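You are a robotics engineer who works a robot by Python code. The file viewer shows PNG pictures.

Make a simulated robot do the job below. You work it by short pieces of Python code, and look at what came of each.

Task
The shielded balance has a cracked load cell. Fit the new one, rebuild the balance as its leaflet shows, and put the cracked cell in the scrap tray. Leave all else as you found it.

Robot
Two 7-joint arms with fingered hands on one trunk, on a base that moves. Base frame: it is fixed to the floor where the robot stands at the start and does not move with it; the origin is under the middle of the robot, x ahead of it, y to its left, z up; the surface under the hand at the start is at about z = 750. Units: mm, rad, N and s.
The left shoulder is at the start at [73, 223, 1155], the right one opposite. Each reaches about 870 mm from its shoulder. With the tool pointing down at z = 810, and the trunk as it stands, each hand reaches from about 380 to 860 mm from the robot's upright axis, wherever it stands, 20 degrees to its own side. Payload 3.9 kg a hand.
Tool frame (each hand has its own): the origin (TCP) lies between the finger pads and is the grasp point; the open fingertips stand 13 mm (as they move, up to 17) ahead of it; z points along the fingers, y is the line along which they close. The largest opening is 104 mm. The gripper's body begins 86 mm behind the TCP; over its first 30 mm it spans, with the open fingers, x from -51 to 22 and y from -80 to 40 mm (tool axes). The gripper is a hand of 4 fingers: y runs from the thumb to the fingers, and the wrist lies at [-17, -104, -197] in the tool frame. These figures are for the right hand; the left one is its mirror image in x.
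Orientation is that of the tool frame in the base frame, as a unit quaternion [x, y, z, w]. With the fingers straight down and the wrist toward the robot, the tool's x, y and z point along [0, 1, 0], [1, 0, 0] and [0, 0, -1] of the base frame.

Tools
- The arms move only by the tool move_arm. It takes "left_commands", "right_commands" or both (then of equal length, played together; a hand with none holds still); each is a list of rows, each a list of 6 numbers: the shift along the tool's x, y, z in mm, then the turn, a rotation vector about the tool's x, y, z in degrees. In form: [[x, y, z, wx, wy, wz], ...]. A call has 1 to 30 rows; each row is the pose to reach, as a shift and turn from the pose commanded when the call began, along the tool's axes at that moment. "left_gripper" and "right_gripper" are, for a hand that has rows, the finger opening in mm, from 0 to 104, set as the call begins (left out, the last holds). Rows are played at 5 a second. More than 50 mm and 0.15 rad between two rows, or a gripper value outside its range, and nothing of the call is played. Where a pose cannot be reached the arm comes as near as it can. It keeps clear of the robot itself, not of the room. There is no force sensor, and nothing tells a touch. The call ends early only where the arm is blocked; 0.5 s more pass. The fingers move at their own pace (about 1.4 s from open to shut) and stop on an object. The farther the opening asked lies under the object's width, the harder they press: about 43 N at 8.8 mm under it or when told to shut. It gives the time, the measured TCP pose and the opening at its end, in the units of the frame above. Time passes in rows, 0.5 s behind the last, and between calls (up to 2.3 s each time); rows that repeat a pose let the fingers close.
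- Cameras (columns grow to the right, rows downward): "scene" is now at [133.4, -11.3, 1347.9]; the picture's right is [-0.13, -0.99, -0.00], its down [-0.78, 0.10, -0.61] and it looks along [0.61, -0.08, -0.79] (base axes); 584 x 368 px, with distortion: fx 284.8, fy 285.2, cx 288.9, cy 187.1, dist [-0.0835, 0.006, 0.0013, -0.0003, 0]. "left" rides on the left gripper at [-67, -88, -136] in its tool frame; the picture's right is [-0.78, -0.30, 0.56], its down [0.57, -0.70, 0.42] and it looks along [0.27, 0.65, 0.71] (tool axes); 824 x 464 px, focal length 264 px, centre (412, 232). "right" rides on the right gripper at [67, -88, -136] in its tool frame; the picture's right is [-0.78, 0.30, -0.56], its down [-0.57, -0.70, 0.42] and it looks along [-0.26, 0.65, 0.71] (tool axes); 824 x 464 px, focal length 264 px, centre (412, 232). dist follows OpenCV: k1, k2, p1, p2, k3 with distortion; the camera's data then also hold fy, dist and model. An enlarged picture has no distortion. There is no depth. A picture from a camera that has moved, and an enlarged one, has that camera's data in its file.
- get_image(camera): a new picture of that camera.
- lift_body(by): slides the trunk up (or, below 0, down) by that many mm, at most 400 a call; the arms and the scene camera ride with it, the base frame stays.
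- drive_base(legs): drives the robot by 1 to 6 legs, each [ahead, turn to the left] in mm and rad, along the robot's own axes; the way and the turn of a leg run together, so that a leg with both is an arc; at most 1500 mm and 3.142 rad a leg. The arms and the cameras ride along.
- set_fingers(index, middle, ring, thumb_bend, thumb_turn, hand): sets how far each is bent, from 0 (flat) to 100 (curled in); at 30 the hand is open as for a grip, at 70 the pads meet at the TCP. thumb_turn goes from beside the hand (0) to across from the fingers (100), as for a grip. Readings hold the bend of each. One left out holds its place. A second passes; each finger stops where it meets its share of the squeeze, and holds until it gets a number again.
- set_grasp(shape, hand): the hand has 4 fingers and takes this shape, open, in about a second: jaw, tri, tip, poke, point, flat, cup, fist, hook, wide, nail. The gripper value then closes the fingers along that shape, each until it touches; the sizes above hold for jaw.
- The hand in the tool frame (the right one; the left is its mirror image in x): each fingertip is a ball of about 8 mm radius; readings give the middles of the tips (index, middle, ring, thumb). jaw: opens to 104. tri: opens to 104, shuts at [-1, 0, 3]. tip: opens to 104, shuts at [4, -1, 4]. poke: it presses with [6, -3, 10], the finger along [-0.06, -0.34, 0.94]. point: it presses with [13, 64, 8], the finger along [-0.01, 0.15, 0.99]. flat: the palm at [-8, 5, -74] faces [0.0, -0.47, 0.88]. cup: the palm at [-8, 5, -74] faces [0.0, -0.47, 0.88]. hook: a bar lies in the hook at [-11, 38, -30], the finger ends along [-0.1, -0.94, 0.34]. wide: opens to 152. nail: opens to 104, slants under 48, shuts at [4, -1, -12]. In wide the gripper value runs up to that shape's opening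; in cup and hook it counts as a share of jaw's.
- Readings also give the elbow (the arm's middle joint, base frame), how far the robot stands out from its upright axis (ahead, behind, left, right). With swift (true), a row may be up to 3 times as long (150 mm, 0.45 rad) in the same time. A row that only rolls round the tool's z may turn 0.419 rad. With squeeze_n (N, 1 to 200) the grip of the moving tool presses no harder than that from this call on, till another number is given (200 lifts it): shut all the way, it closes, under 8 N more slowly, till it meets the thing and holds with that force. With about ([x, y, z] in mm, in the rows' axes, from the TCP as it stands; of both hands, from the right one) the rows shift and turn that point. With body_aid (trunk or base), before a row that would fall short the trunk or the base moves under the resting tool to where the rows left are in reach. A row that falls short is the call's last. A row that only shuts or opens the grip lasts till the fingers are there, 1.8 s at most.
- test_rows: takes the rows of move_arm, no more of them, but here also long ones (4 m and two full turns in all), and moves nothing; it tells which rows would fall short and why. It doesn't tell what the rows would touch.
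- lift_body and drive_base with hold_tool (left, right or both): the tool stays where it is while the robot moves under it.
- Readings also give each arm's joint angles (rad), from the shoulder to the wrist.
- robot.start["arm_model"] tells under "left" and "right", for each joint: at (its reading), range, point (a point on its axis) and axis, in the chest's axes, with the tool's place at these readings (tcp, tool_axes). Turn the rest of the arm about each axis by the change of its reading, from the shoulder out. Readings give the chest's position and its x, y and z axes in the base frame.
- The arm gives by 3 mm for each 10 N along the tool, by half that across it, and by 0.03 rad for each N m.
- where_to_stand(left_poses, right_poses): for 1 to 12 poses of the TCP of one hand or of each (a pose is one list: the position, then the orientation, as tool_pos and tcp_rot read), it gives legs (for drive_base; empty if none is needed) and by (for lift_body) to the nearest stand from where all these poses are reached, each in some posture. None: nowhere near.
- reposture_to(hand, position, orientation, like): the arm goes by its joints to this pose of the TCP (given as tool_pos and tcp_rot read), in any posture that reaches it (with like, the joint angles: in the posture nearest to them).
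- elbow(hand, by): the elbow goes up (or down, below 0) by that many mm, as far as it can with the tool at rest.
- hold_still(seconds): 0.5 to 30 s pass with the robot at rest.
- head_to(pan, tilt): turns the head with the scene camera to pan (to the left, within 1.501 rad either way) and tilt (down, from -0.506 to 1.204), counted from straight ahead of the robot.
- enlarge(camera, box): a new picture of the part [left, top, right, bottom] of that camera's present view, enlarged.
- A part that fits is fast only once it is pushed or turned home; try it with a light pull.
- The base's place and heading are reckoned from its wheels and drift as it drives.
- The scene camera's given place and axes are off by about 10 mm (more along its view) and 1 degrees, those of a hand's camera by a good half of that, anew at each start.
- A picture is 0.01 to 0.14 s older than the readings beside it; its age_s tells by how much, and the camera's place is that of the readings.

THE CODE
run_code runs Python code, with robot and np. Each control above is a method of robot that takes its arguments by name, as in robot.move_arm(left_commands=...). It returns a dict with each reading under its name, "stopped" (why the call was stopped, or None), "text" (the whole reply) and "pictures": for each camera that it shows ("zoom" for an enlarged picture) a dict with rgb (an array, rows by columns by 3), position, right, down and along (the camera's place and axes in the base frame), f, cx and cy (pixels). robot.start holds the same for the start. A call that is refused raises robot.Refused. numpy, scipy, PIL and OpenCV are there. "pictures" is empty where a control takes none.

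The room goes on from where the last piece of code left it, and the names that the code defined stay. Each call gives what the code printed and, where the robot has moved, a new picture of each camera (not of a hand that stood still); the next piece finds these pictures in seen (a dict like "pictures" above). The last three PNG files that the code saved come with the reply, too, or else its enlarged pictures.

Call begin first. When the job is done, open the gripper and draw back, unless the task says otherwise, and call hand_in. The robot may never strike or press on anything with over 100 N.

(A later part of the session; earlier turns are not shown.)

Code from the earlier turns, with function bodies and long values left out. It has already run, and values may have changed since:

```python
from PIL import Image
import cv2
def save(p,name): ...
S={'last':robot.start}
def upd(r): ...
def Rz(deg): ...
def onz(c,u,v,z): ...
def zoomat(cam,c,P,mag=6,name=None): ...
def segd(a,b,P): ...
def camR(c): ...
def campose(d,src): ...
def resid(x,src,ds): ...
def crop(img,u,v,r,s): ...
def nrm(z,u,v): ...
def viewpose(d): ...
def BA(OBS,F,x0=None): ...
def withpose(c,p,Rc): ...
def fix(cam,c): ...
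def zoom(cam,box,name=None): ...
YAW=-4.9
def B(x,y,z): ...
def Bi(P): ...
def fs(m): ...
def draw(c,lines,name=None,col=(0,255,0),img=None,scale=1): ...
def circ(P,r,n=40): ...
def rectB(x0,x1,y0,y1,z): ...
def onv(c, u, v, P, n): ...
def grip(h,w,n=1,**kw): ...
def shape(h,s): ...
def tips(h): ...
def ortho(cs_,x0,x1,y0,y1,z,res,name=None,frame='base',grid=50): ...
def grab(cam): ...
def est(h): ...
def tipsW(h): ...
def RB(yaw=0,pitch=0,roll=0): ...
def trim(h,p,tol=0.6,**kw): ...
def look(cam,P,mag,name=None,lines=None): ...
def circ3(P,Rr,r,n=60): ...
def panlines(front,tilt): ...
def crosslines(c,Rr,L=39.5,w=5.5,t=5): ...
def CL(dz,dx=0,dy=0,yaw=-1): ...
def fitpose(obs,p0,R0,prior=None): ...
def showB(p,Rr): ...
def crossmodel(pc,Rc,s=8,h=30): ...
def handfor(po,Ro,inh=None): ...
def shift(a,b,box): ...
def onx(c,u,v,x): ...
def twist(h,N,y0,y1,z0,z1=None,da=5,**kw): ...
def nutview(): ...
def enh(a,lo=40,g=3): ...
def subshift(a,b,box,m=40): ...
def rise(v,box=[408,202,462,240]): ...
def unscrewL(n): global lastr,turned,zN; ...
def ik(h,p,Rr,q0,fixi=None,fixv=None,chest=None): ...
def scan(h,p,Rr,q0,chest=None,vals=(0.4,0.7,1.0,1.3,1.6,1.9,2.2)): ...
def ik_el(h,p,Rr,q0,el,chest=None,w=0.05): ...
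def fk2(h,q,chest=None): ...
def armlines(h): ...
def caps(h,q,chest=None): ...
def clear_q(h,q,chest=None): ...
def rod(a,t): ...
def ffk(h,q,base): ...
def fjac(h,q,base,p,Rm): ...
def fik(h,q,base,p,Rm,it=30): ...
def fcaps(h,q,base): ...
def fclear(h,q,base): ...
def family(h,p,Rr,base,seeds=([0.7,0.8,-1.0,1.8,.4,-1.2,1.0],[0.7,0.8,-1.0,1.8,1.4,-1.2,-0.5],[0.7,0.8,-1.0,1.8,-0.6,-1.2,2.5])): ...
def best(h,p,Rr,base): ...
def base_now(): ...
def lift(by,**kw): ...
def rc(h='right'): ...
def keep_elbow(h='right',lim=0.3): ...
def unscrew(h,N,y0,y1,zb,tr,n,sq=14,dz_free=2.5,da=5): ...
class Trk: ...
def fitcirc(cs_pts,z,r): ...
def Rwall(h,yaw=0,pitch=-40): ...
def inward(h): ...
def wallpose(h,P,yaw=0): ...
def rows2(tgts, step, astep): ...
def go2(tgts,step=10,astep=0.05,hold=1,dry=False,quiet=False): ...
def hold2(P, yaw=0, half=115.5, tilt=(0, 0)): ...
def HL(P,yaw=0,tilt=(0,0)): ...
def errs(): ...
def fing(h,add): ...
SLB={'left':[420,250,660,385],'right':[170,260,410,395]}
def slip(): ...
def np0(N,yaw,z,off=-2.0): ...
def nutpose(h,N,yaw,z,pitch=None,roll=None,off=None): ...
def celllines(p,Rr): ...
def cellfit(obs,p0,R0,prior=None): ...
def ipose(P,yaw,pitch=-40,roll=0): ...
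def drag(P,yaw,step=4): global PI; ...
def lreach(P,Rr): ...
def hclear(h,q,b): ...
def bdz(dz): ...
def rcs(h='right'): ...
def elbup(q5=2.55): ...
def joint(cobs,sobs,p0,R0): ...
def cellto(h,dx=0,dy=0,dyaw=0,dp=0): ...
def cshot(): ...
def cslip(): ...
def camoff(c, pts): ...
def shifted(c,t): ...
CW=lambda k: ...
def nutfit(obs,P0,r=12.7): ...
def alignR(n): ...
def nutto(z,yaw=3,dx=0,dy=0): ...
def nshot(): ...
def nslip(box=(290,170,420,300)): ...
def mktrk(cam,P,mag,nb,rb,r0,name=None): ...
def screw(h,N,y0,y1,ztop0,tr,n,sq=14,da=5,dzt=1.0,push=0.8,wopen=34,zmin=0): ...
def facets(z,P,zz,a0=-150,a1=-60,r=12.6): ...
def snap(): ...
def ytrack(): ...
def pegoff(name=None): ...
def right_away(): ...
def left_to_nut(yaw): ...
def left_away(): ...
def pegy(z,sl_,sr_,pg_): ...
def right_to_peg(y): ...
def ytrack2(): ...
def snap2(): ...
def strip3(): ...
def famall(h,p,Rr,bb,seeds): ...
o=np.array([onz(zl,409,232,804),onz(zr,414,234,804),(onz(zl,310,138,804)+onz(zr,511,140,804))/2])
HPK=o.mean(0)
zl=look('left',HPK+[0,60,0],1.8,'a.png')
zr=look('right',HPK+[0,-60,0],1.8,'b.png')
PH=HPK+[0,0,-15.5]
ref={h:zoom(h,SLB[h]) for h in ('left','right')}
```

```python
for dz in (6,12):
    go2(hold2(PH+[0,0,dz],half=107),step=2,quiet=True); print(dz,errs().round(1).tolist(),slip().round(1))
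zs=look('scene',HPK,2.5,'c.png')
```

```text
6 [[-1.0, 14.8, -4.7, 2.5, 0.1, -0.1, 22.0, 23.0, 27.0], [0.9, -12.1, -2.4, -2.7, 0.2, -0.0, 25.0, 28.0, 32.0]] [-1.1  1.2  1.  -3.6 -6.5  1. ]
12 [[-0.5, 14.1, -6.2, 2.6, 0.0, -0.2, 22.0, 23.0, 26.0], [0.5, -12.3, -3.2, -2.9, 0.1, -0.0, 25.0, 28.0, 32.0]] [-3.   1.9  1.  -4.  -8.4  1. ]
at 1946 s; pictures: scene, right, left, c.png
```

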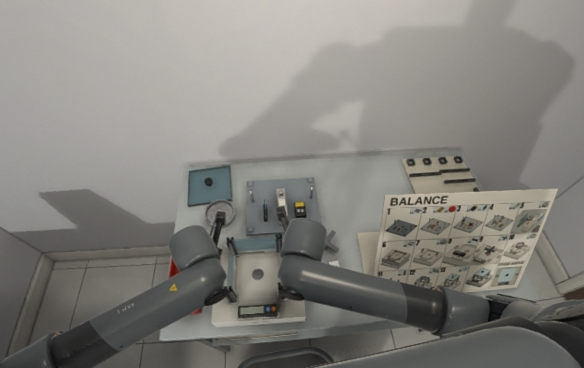

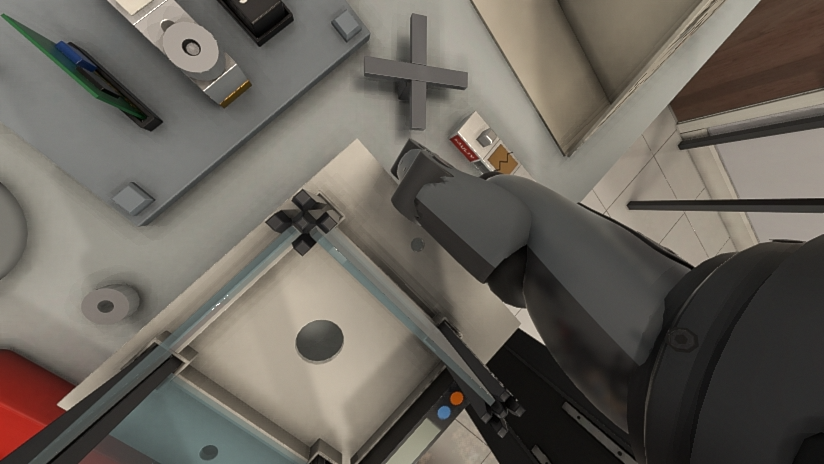

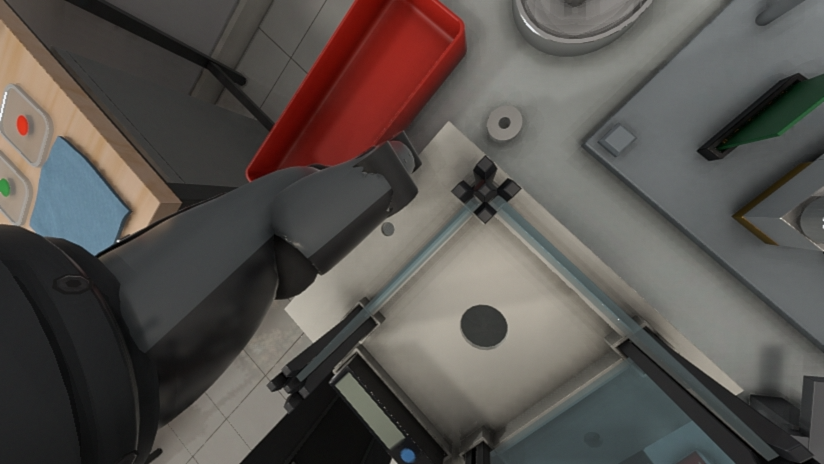

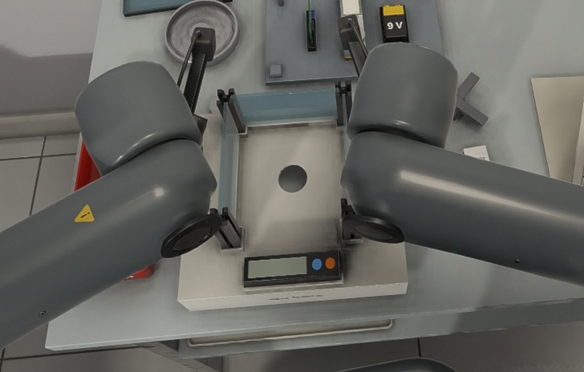

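```python
for dz in (35,65,98):
    go2(hold2(PH+[0,0,dz],half=107),step=5,quiet=True); s=slip(); print(dz,errs().round(1).tolist(),s.round(1),S['right_joint angles'][6])
    assert np.abs(s[[0,1,3,4]]).max()<25
zs=look('scene',HPK+[0,0,90],2.2,'c.png')
```

```text
35 [[-0.9, 14.1, -5.1, 2.5, 0.0, -0.1, 21.0, 23.0, 26.0], [0.5, -12.8, -2.8, -2.9, 0.2, -0.0, 25.0, 28.0, 32.0]] [-4.   1.1  1.  -4.5 -9.3  1. ] 2.646
65 [[-0.7, 14.7, -5.0, 2.5, -0.0, -0.1, 21.0, 23.0, 26.0], [0.3, -11.8, -2.8, -2.8, 0.1, -0.1, 25.0, 28.0, 32.0]] [-4.4  2.2  1.  -4.8 -9.6  0.9] 2.665
98 [[-1.0, 15.0, -6.3, 2.5, -0.0, 0.0, 21.0, 22.0, 26.0], [0.7, -11.5, -1.6, -2.8, 0.1, -0.0, 25.0, 28.0, 32.0]] [ -6.   -0.7   1.   -4.  -10.4   0.9] 2.691
at 1951 s; pictures: scene, right, left, c.png
```

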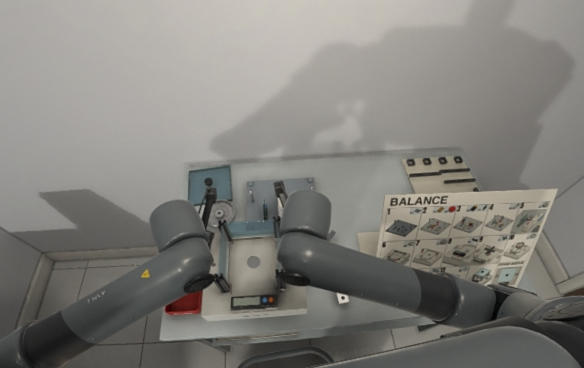

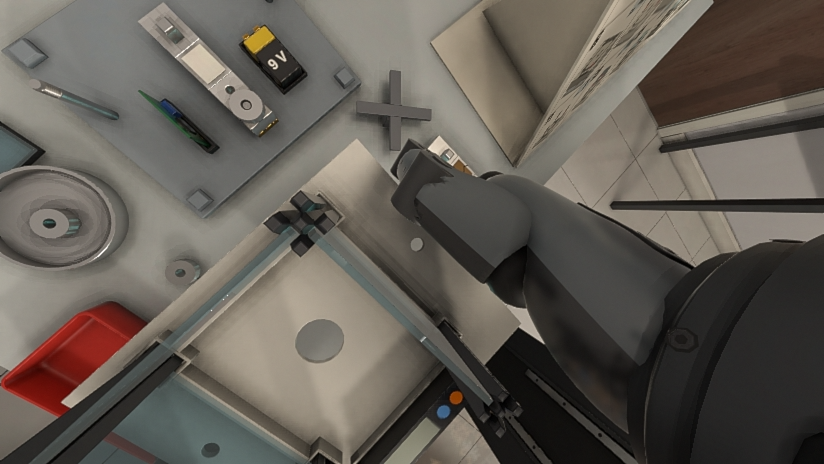

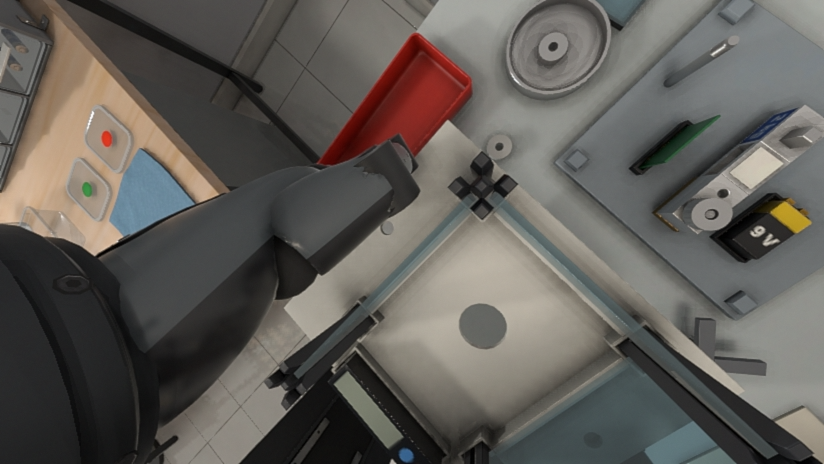

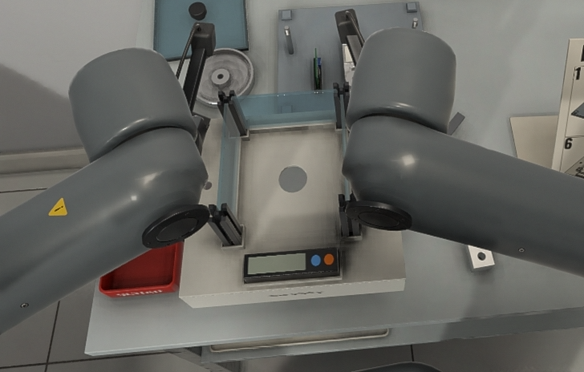

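```python
HM={'C':(0,0,0),'hL':(0,89.6,0),'hR':(0,-89.6,0),'BL':(76.5,107.5,0),'BR':(76.5,-107.5,0),'FL':(-106.7,107.5,0),'FR':(-106.7,-107.5,0)}
def housefit(obs,P):
    p,Rr=fitpose([(c,np.array(HM[k],float),u,v) for c,k,u,v in obs],np.array(P,float),Rz(YAW))
    print('housing',p.round(1),'B',Bi(p).round(1),'ypr',(Rz(YAW).inv()*Rr).as_euler('ZYX',degrees=True).round(2)); return p,Rr
cl,cr=grab('left'),grab('right')
PCUR=PH+[0,0,98]
hp,hR=housefit([(cl,'C',483,326),(cl,'hL',387,228),(cl,'hR',593,439),(cl,'BL',448,120),(cl,'FL',285,308),(cl,'BR',744,392),(cr,'C',319,341),(cr,'hR',417,244),(cr,'hL',210,450),(cr,'BR',358,138),(cr,'FR',521,329),(cr,'BL',61,403)],PCUR+[0,5,10])
HOFF=hp-PCUR; print(HOFF)
PCUR=np.array([480,-25,890.]); go2(hold2(PCUR,half=107),step=6); print(slip().round(1))
for k in range(2):
    upd(robot.elbow(hand='right',by=55)); print(S['right_elbow'],S['right_joint angles'],rc(),slip().round(1))
```

```text
fit res px [-0.  0.  0. -1.  0.  1. -1.  0. -1. -1.  0. -0.  1. -0.  0.  1. -1.  0.  0.  1. -0. -6.  0. -1.]
housing [361.6  27.7 899. ] B [-243.3   78.2  899. ] ypr [-0.43  1.25 -1.13]
[-3.38  7.72 12.5 ]
left pos [466.2  36.8 910.9] err [ 1.73 14.36 -3.53] aerr [ 2.4 -0.1  0. ] w 48.0 q [0.518, 0.578, -0.909, 1.927, 0.784, -1.709, 2.431] t 1955.2
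right pos [456.5 -83.7 913.5] err [ -0.21 -13.6   -1.18] aerr [-2.6  0.3 -0.3] w 49.3 q [0.342, 0.588, -0.759, 2.018, 0.689, -1.784, 2.478] t 1955.2
leaflet 89
[-3.5 -2.8  1.  -1.8 -7.8  0.9]
[227.0, -397.7, 1137.3] [0.524, 0.791, -0.958, 2.053, 0.885, -1.614, 2.637] 89 [-3.5 -2.8  1.  -2.  -7.8  0.9]
[261.1, -415.7, 1192.7] [0.752, 0.934, -1.201, 2.077, 1.031, -1.429, 2.754] 89 [-2.9 -3.2  1.  -2.1 -7.8  0.9]
at 1957 s; pictures: scene, right, left, 3445_zoom.png, 3447_zoom.png, 3448_zoom.png
```

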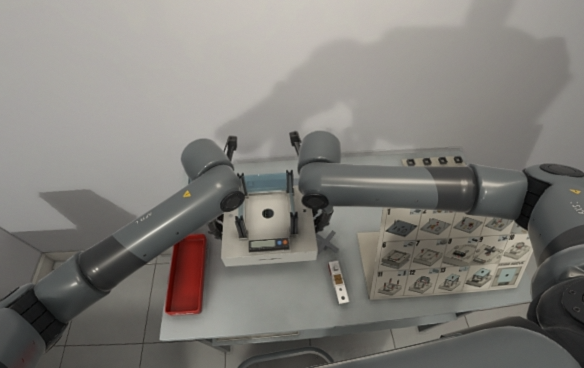

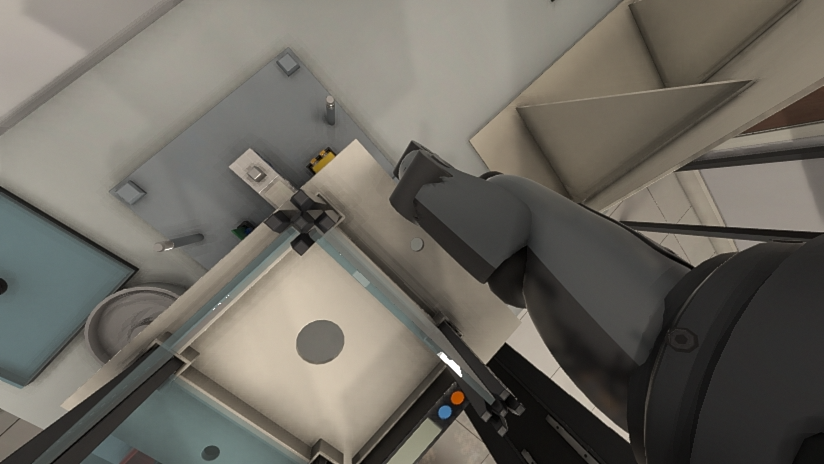

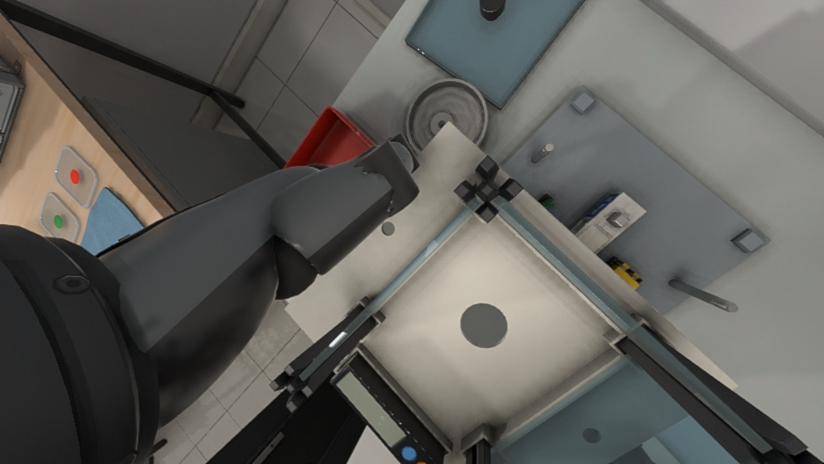

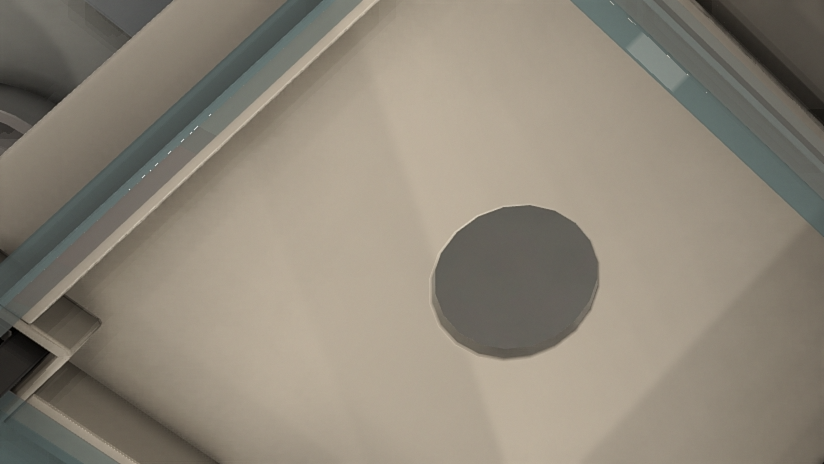

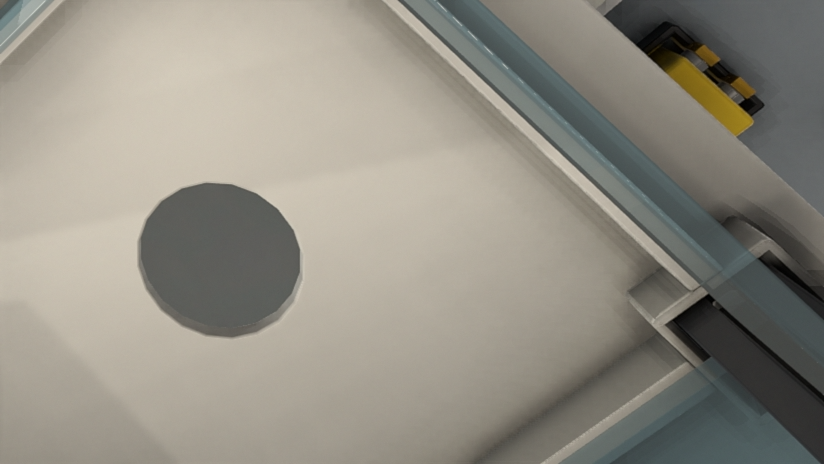

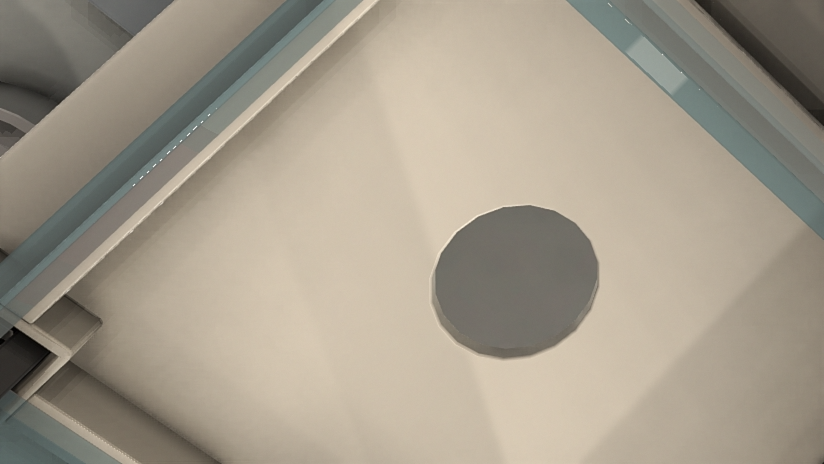

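```python
HT={'yaw':0.4,'tilt':(1.0,-1.2)}
def hgo(top,dx=0,dy=0,step=5,**kw):
    global PCUR
    PCUR=B(dx,dy,top)-HOFF; return go2(hold2(PCUR,half=107,**HT),step=step,**kw)
hgo(902,-45,10,step=6); print(slip().round(1))
upd(robot.elbow(hand='right',by=45)); print(S['right_elbow'],S['right_joint angles'],rc())
hgo(900,0,0.3,step=5); print(slip().round(1))
upd(robot.elbow(hand='right',by=30)); print(S['right_elbow'],S['right_joint angles'],rc())
cl,cr=grab('left'),grab('right'); draw(cl,HL(B(0,0,900)),'a.png'); draw(cr,HL(B(0,0,900)),'b.png')
zs=look('scene',B(-50,0,830),2.6,'c.png')
```

```text
left pos [541.8  -5.6 910.1] err [ 1.55 12.37 -4.21] aerr [ 2.4 -0.2  0.1] w 47.8 q [0.716, 0.393, -0.93, 1.569, 0.791, -1.653, 2.363] t 1961.0
right pos [ 533.7 -124.3  911. ] err [  0.54 -13.74  -1.94] aerr [-2.6  0.4 -0.6] w 49.3 q [0.812, 0.923, -1.157, 1.836, 1.124, -1.358, 2.538] t 1961.0
leaflet 94
[-4.7 -1.3  1.  -1.3 -7.7  0.9]
[294.8, -410.2, 1252.9] [1.004, 0.988, -1.389, 1.85, 1.236, -1.213, 2.595] 98
left pos [584.5 -15.7 907.8] err [ 0.25 15.78 -4.51] aerr [ 2.3 -0.2  0.4] w 47.9 q [0.834, 0.311, -0.939, 1.335, 0.834, -1.588, 2.292] t 1964.9
right pos [ 577.1 -137.7  908.6] err [ -0.07 -13.64  -2.34] aerr [-2.6  0.4 -0.7] w 49.8 q [1.031, 0.916, -1.365, 1.658, 1.295, -1.215, 2.466] t 1964.9
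leaflet 111
[-1.9 -3.8  1.  -1.5  1.9  0.9]
[319.5, -390.2, 1275.3] [1.176, 0.939, -1.55, 1.667, 1.4, -1.103, 2.484] 121
at 1966 s; pictures: scene, right, left, a.png, b.png, c.png
```

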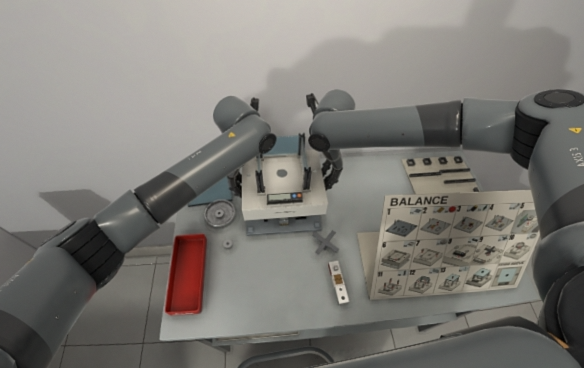

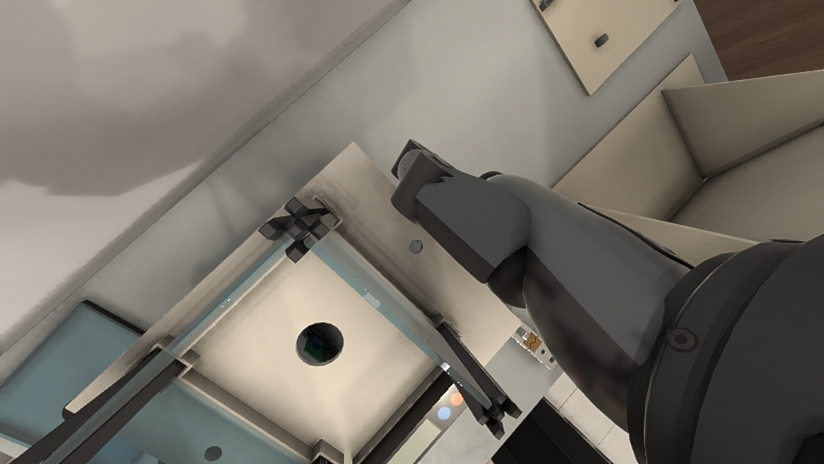

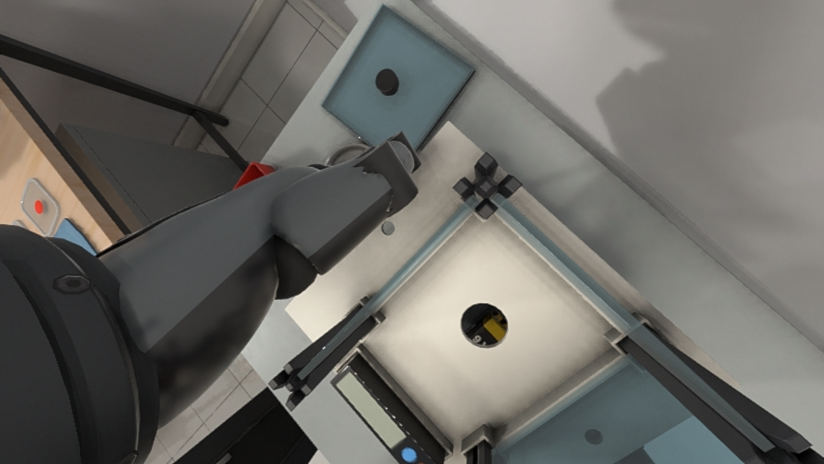

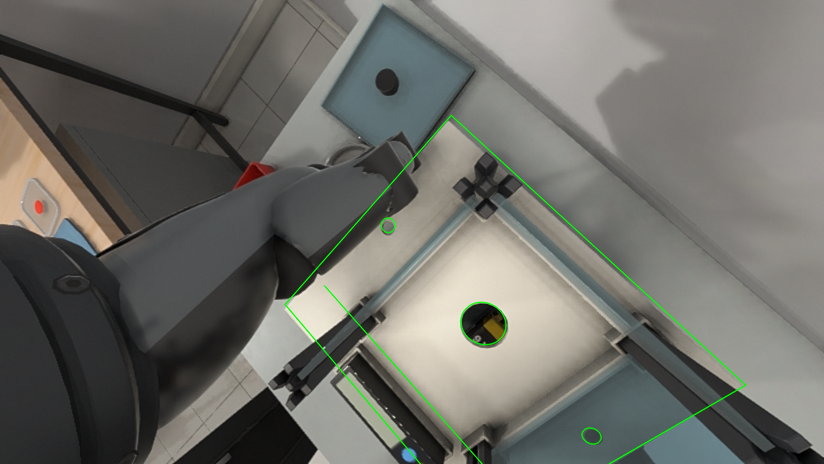

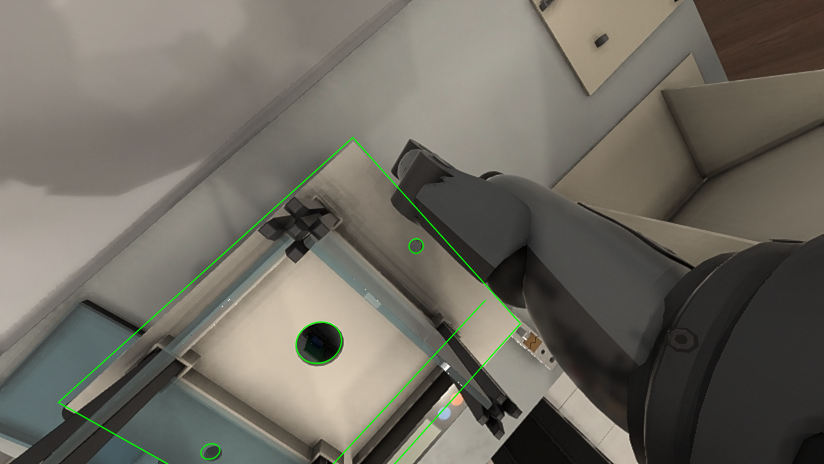

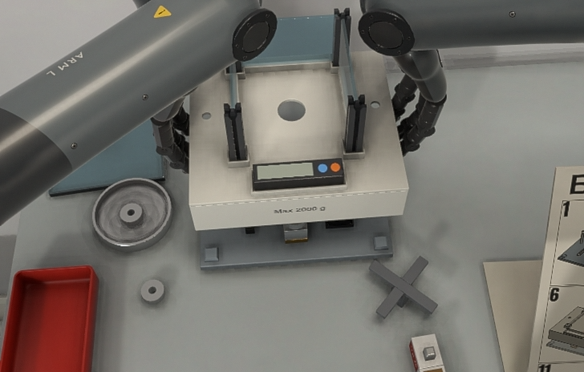

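```python
hgo(868,0,0.3,step=5,quiet=True); print(rc(),slip().round(1))
hgo(840,0,0.3,step=4); print(slip().round(1))
def holeviews(top,names=('a.png','b.png')):
    out=[]
    for cam,s,nm in (('left',1,names[0]),('right',-1,names[1])):
        c=grab(cam); z1=zoomat(cam,c,B(0,s*89.6,top),10); z2=zoomat(cam,c,B(0,0,top),6); out.append((z1,z2))
        Image.fromarray(np.hstack([cv2.convertScaleAbs(z1['rgb'],alpha=1.3),cv2.convertScaleAbs(z2['rgb'],alpha=1.3)])).save(nm)
    return out
hv=holeviews(840)
zs=look('scene',B(-70,0,800),4.2,'c.png')
```

```text
97 [-2.4 -1.8  1.  -6.9 -0.6  0.9]
left pos [585.  -17.7 846.9] err [ 0.75 13.78 -5.41] aerr [2.2 0.  0.1] w 48.0 q [0.812, 0.239, -0.99, 1.154, 0.798, -1.449, 2.238] t 1969.5
right pos [ 576.4 -138.4  848.1] err [ -0.77 -14.34  -2.84] aerr [-2.4  0.5 -0.5] w 49.5 q [1.093, 0.84, -1.578, 1.531, 1.339, -1.028, 2.463] t 1969.5
leaflet 77
[ -5.1   3.1   0.9 -10.1  -3.9   0.9]
at 1970 s; pictures: scene, right, left, a.png, b.png, c.png
```

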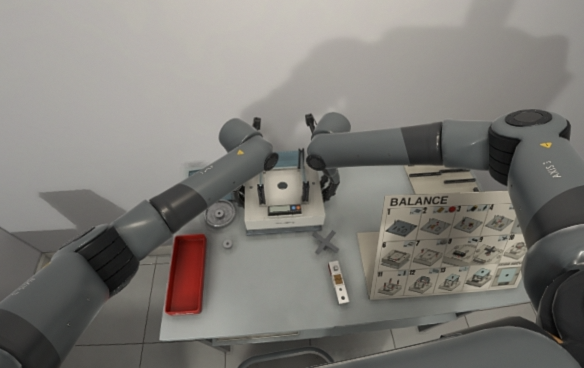

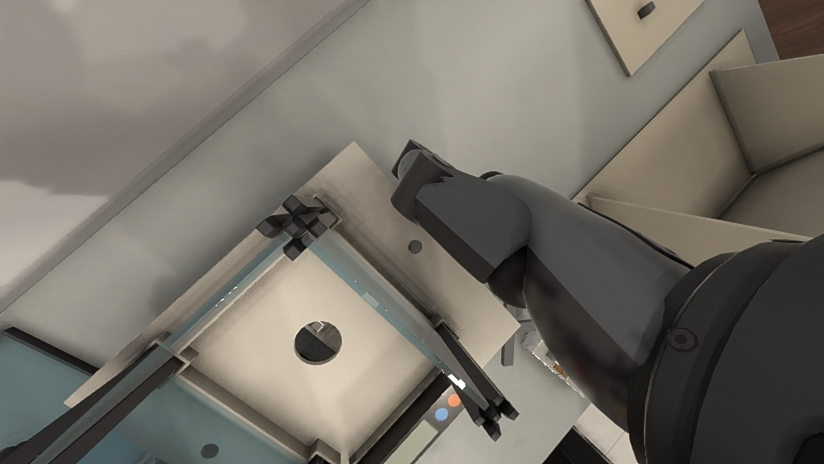

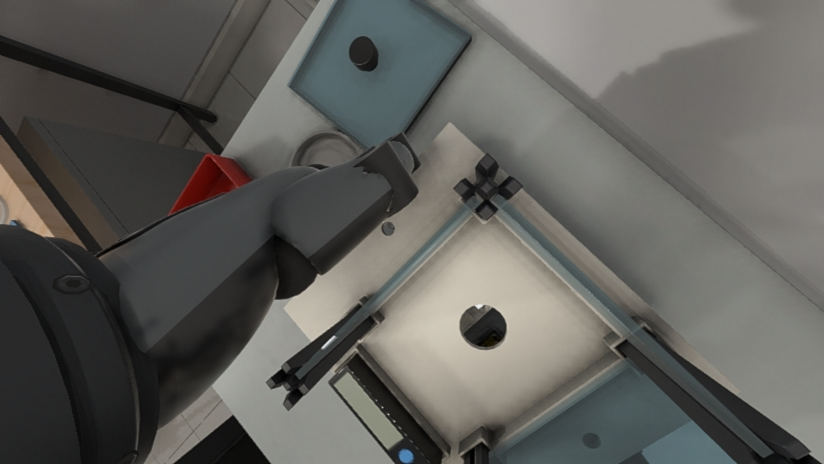

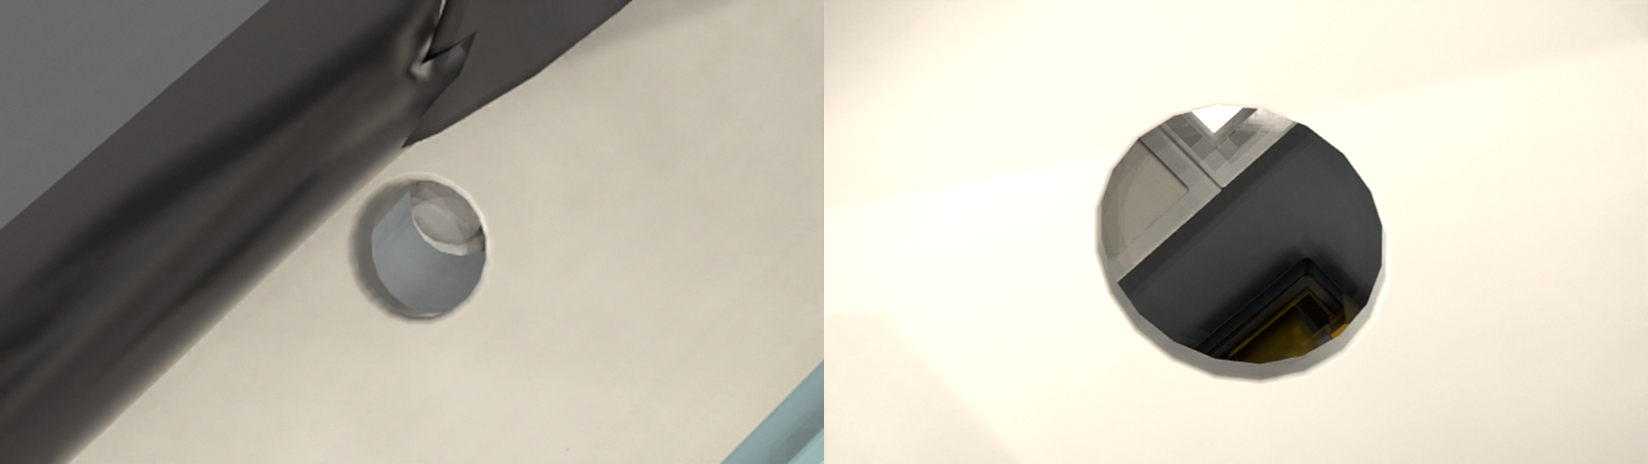

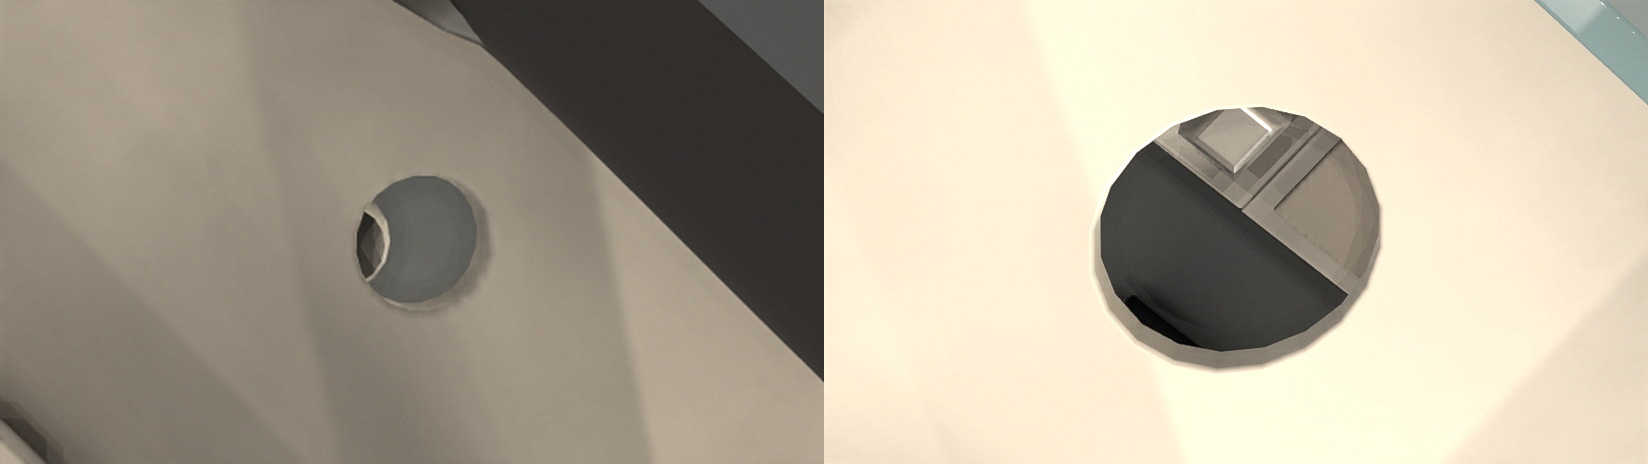

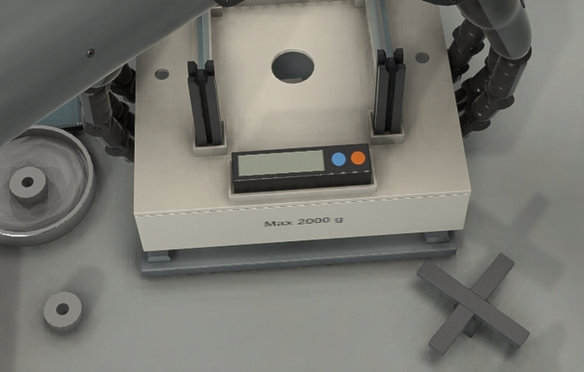

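```python
cl,cr=grab('left'),grab('right')
hp,hR=housefit([(hv[0][0],'hL',420,248),(hv[0][1],'C',416,242),(cl,'hR',591,440),(cl,'BL',448,122),(cl,'FL',285,307),(hv[1][0],'hR',424,245),(hv[1][1],'C',413,238),(cr,'hL',209,451),(cr,'BR',355,141),(cr,'FR',520,328),(cr,'BL',65,404)],B(0,0,840))
def studoff(z,hole,stud,ztop,zs=827.5):
    a=onz(z,*hole,ztop); b_=onz(z,*stud,zs); return (Bi(b_)-Bi(a)).round(1)
zL=(hp+hR.apply(HM['hL']))[2]; zR=(hp+hR.apply(HM['hR']))[2]; print(zL,zR)
print('L stud - hole',studoff(hv[0][0],(420,248),(462,202),zL)); print('R stud - hole',studoff(hv[1][0],(424,245),(338,243),zR))
print('peg - centre',studoff(hv[1][1],(413,238),(411,132),hp[2],808.5))
print('scene: housing FL,FR bottom',Bi(onz(zs,143,251,hp[2]-54)).round(1),Bi(onz(zs,464,229,hp[2]-54)).round(1),'base',Bi(onz(zs,141,270,762)).round(1),Bi(onz(zs,457,249,762)).round(1))
```

```text
fit res px [-5. -7. -6. -2.  1.  2. -0.  1.  0. -1.  5. -5.  1. -2.  1. -1.  0. -1.  1. -3. -0. -2.]
housing [596.9 -71.4 841.1] B [ -0.4  -0.4 841.1] ypr [-0.05  0.32 -1.01]
839.5333051656781 842.7033581821055
L stud - hole [  1.    2.6 -12. ]
R stud - hole [  0.2   3.2 -15.2]
peg - centre [  0.5   3.9 -32.6]
scene: housing FL,FR bottom [-104.9  104.2  787.1] [-105.7 -113.3  787.1] base [-106.6  108.6  762. ] [-108.2 -110.5  762. ]
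at 1970 s; pictures: none, as the robot has not moved
```

```python
HT={'yaw':0.3,'tilt':(1.9,-1.4)}
HDX,HDY=0.6,3.3
hgo(840,HDX,HDY,step=1.5,quiet=True)
hgo(835,HDX,HDY,step=2,hold=2); print(slip().round(1))
hv=holeviews(836)
```

```text
left pos [586.6 -14.  844.3] err [ 1.55 14.91 -3.65] aerr [2.2 0.2 0.2] w 47.9 q [0.813, 0.234, -0.995, 1.138, 0.791, -1.447, 2.232] t 1971.7
right pos [ 577.5 -135.9  840.6] err [ -0.35 -14.45  -4.53] aerr [-2.4  0.7 -0.8] w 49.4 q [1.077, 0.822, -1.573, 1.503, 1.342, -1.009, 2.449] t 1971.7
leaflet 71
[-2.1  0.5  0.8 -8.  -0.   0.9]
at 1972 s; pictures: scene, right, left, a.png, b.png
```

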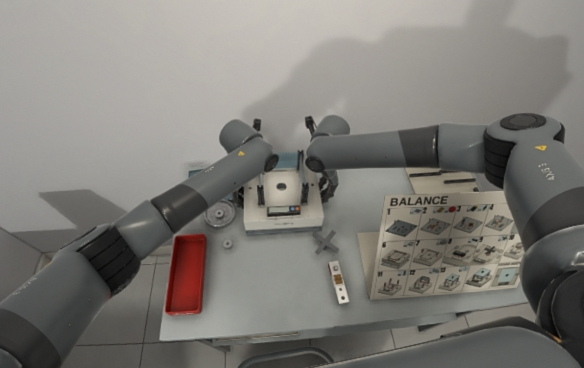

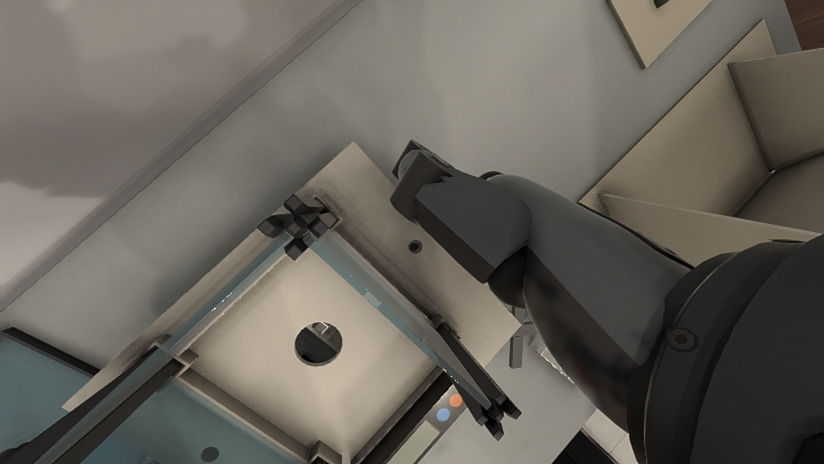

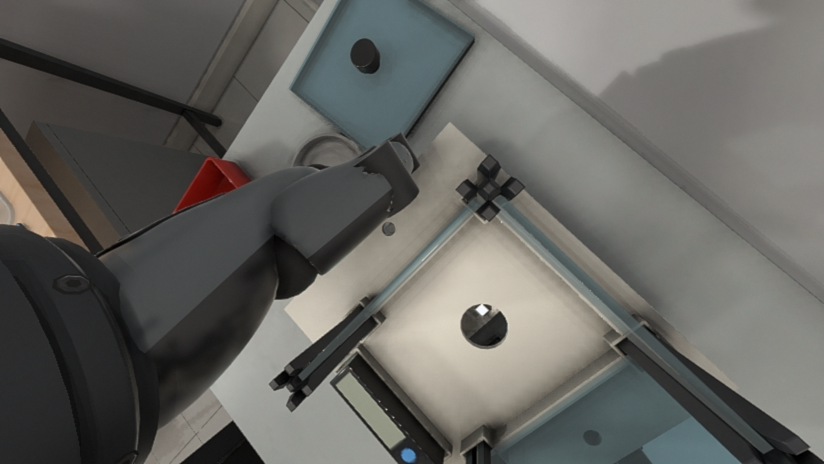

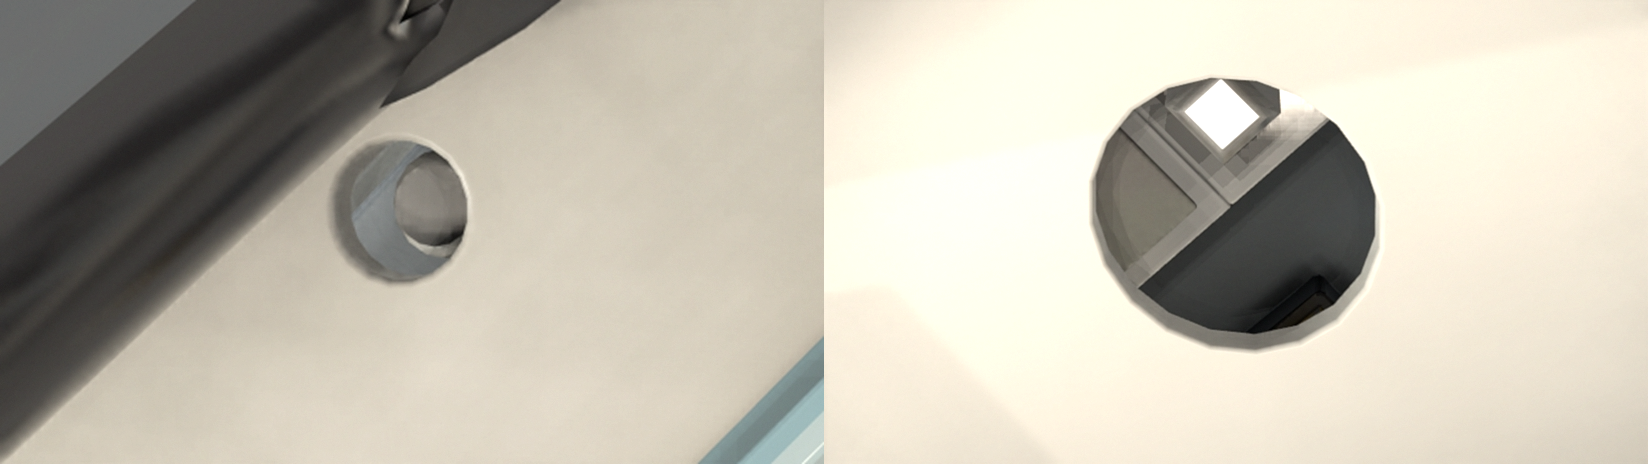

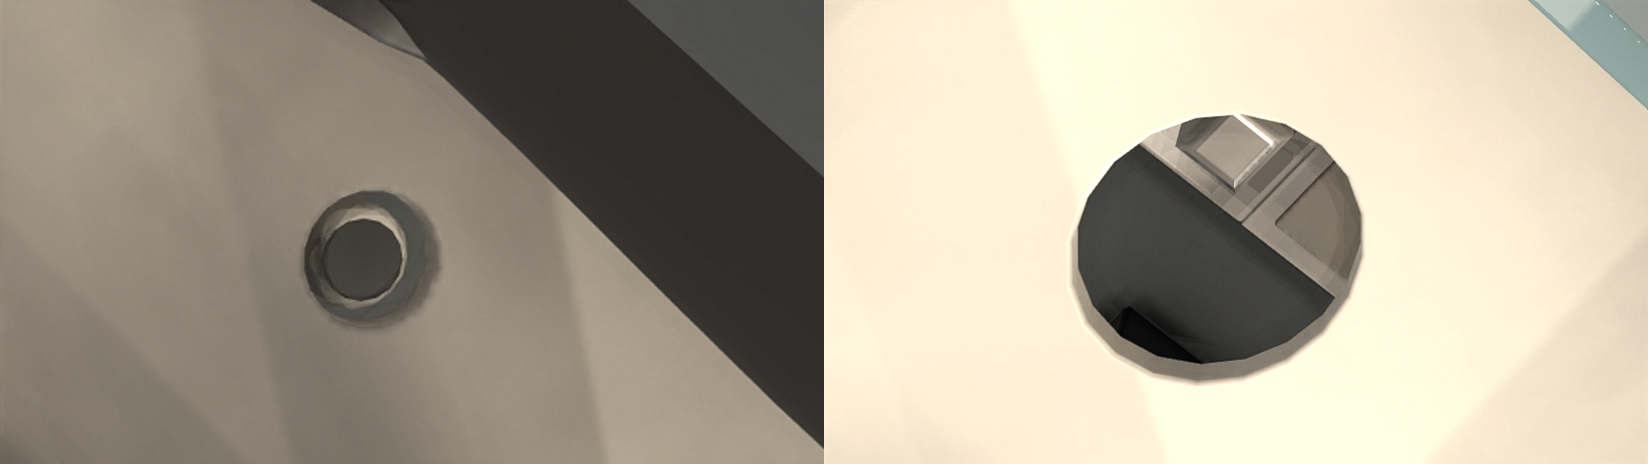

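```python
for zt in (835,836.5):
    print(zt,'L',studoff(hv[0][0],(401,209),(437,203),zt),'R',studoff(hv[1][0],(372,260),(362,260),zt))
print('peg L',studoff(hv[0][1],(412,213),(397,114),835.5,808.5),'peg R',studoff(hv[1][1],(393,247),(410,149),835.5,808.5))
for z,s in ((hv[0][0],1),(hv[1][0],-1)):
    print('cam from hole',(Bi(z['position'])-[0,s*89.6,836]).round(0))
```

```text
835 L [-0.1  0.1 -7.5] R [-1.8 -0.  -7.5]
836.5 L [-0.5  0.4 -9. ] R [-2.2 -0.1 -9. ]
peg L [ -0.8   2.1 -27. ] peg R [ -0.8   1.7 -27. ]
cam from hole [ 54. -37. 171.]
cam from hole [ 53.  15. 171.]
at 1972 s; pictures: none, as the robot has not moved
```

```python
HT={'yaw':-0.2,'tilt':(1.9,-1.4)}; HDX,HDY=-0.5,3.6
hgo(834,HDX,HDY,step=1,hold=2,quiet=True); print(errs().round(1).tolist())
for top in (831,828,825):
    hgo(top,HDX,HDY,step=1,hold=1,quiet=True); e=errs(); print(top,e.round(1).tolist(),slip().round(1))
    if e[:,2].max()>0: break
hv=holeviews(top+1)
zs=look('scene',B(-70,0,800),4.2,'c.png')
```

```text
[[-0.0, 13.7, -4.7, 2.5, 0.4, 0.1, 21.0, 23.0, 26.0], [1.0, -14.3, -4.0, -2.6, 0.5, -0.2, 26.0, 29.0, 33.0]]
831 [[0.4, 13.8, -4.1, 2.4, 0.3, 0.1, 22.0, 23.0, 26.0], [0.6, -13.9, -3.5, -2.5, 0.6, -0.2, 26.0, 29.0, 33.0]] [ -2.6   1.9   0.8 -11.4  -4.6   0.9]
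828 [[-0.9, 14.1, -5.2, 2.4, 0.3, 0.1, 22.0, 23.0, 26.0], [0.4, -13.7, -2.9, -2.5, 0.6, -0.2, 26.0, 29.0, 33.0]] [  0.6   5.8   0.8 -10.1  -3.6   0.9]
825 [[-0.2, 14.4, -3.2, 2.4, 0.3, 0.1, 22.0, 23.0, 27.0], [1.4, -13.8, -3.1, -2.5, 0.5, -0.2, 26.0, 29.0, 33.0]] [  0.1   7.6   0.8 -10.9  -3.9   0.9]
at 1976 s; pictures: scene, right, left, a.png, b.png, c.png
```

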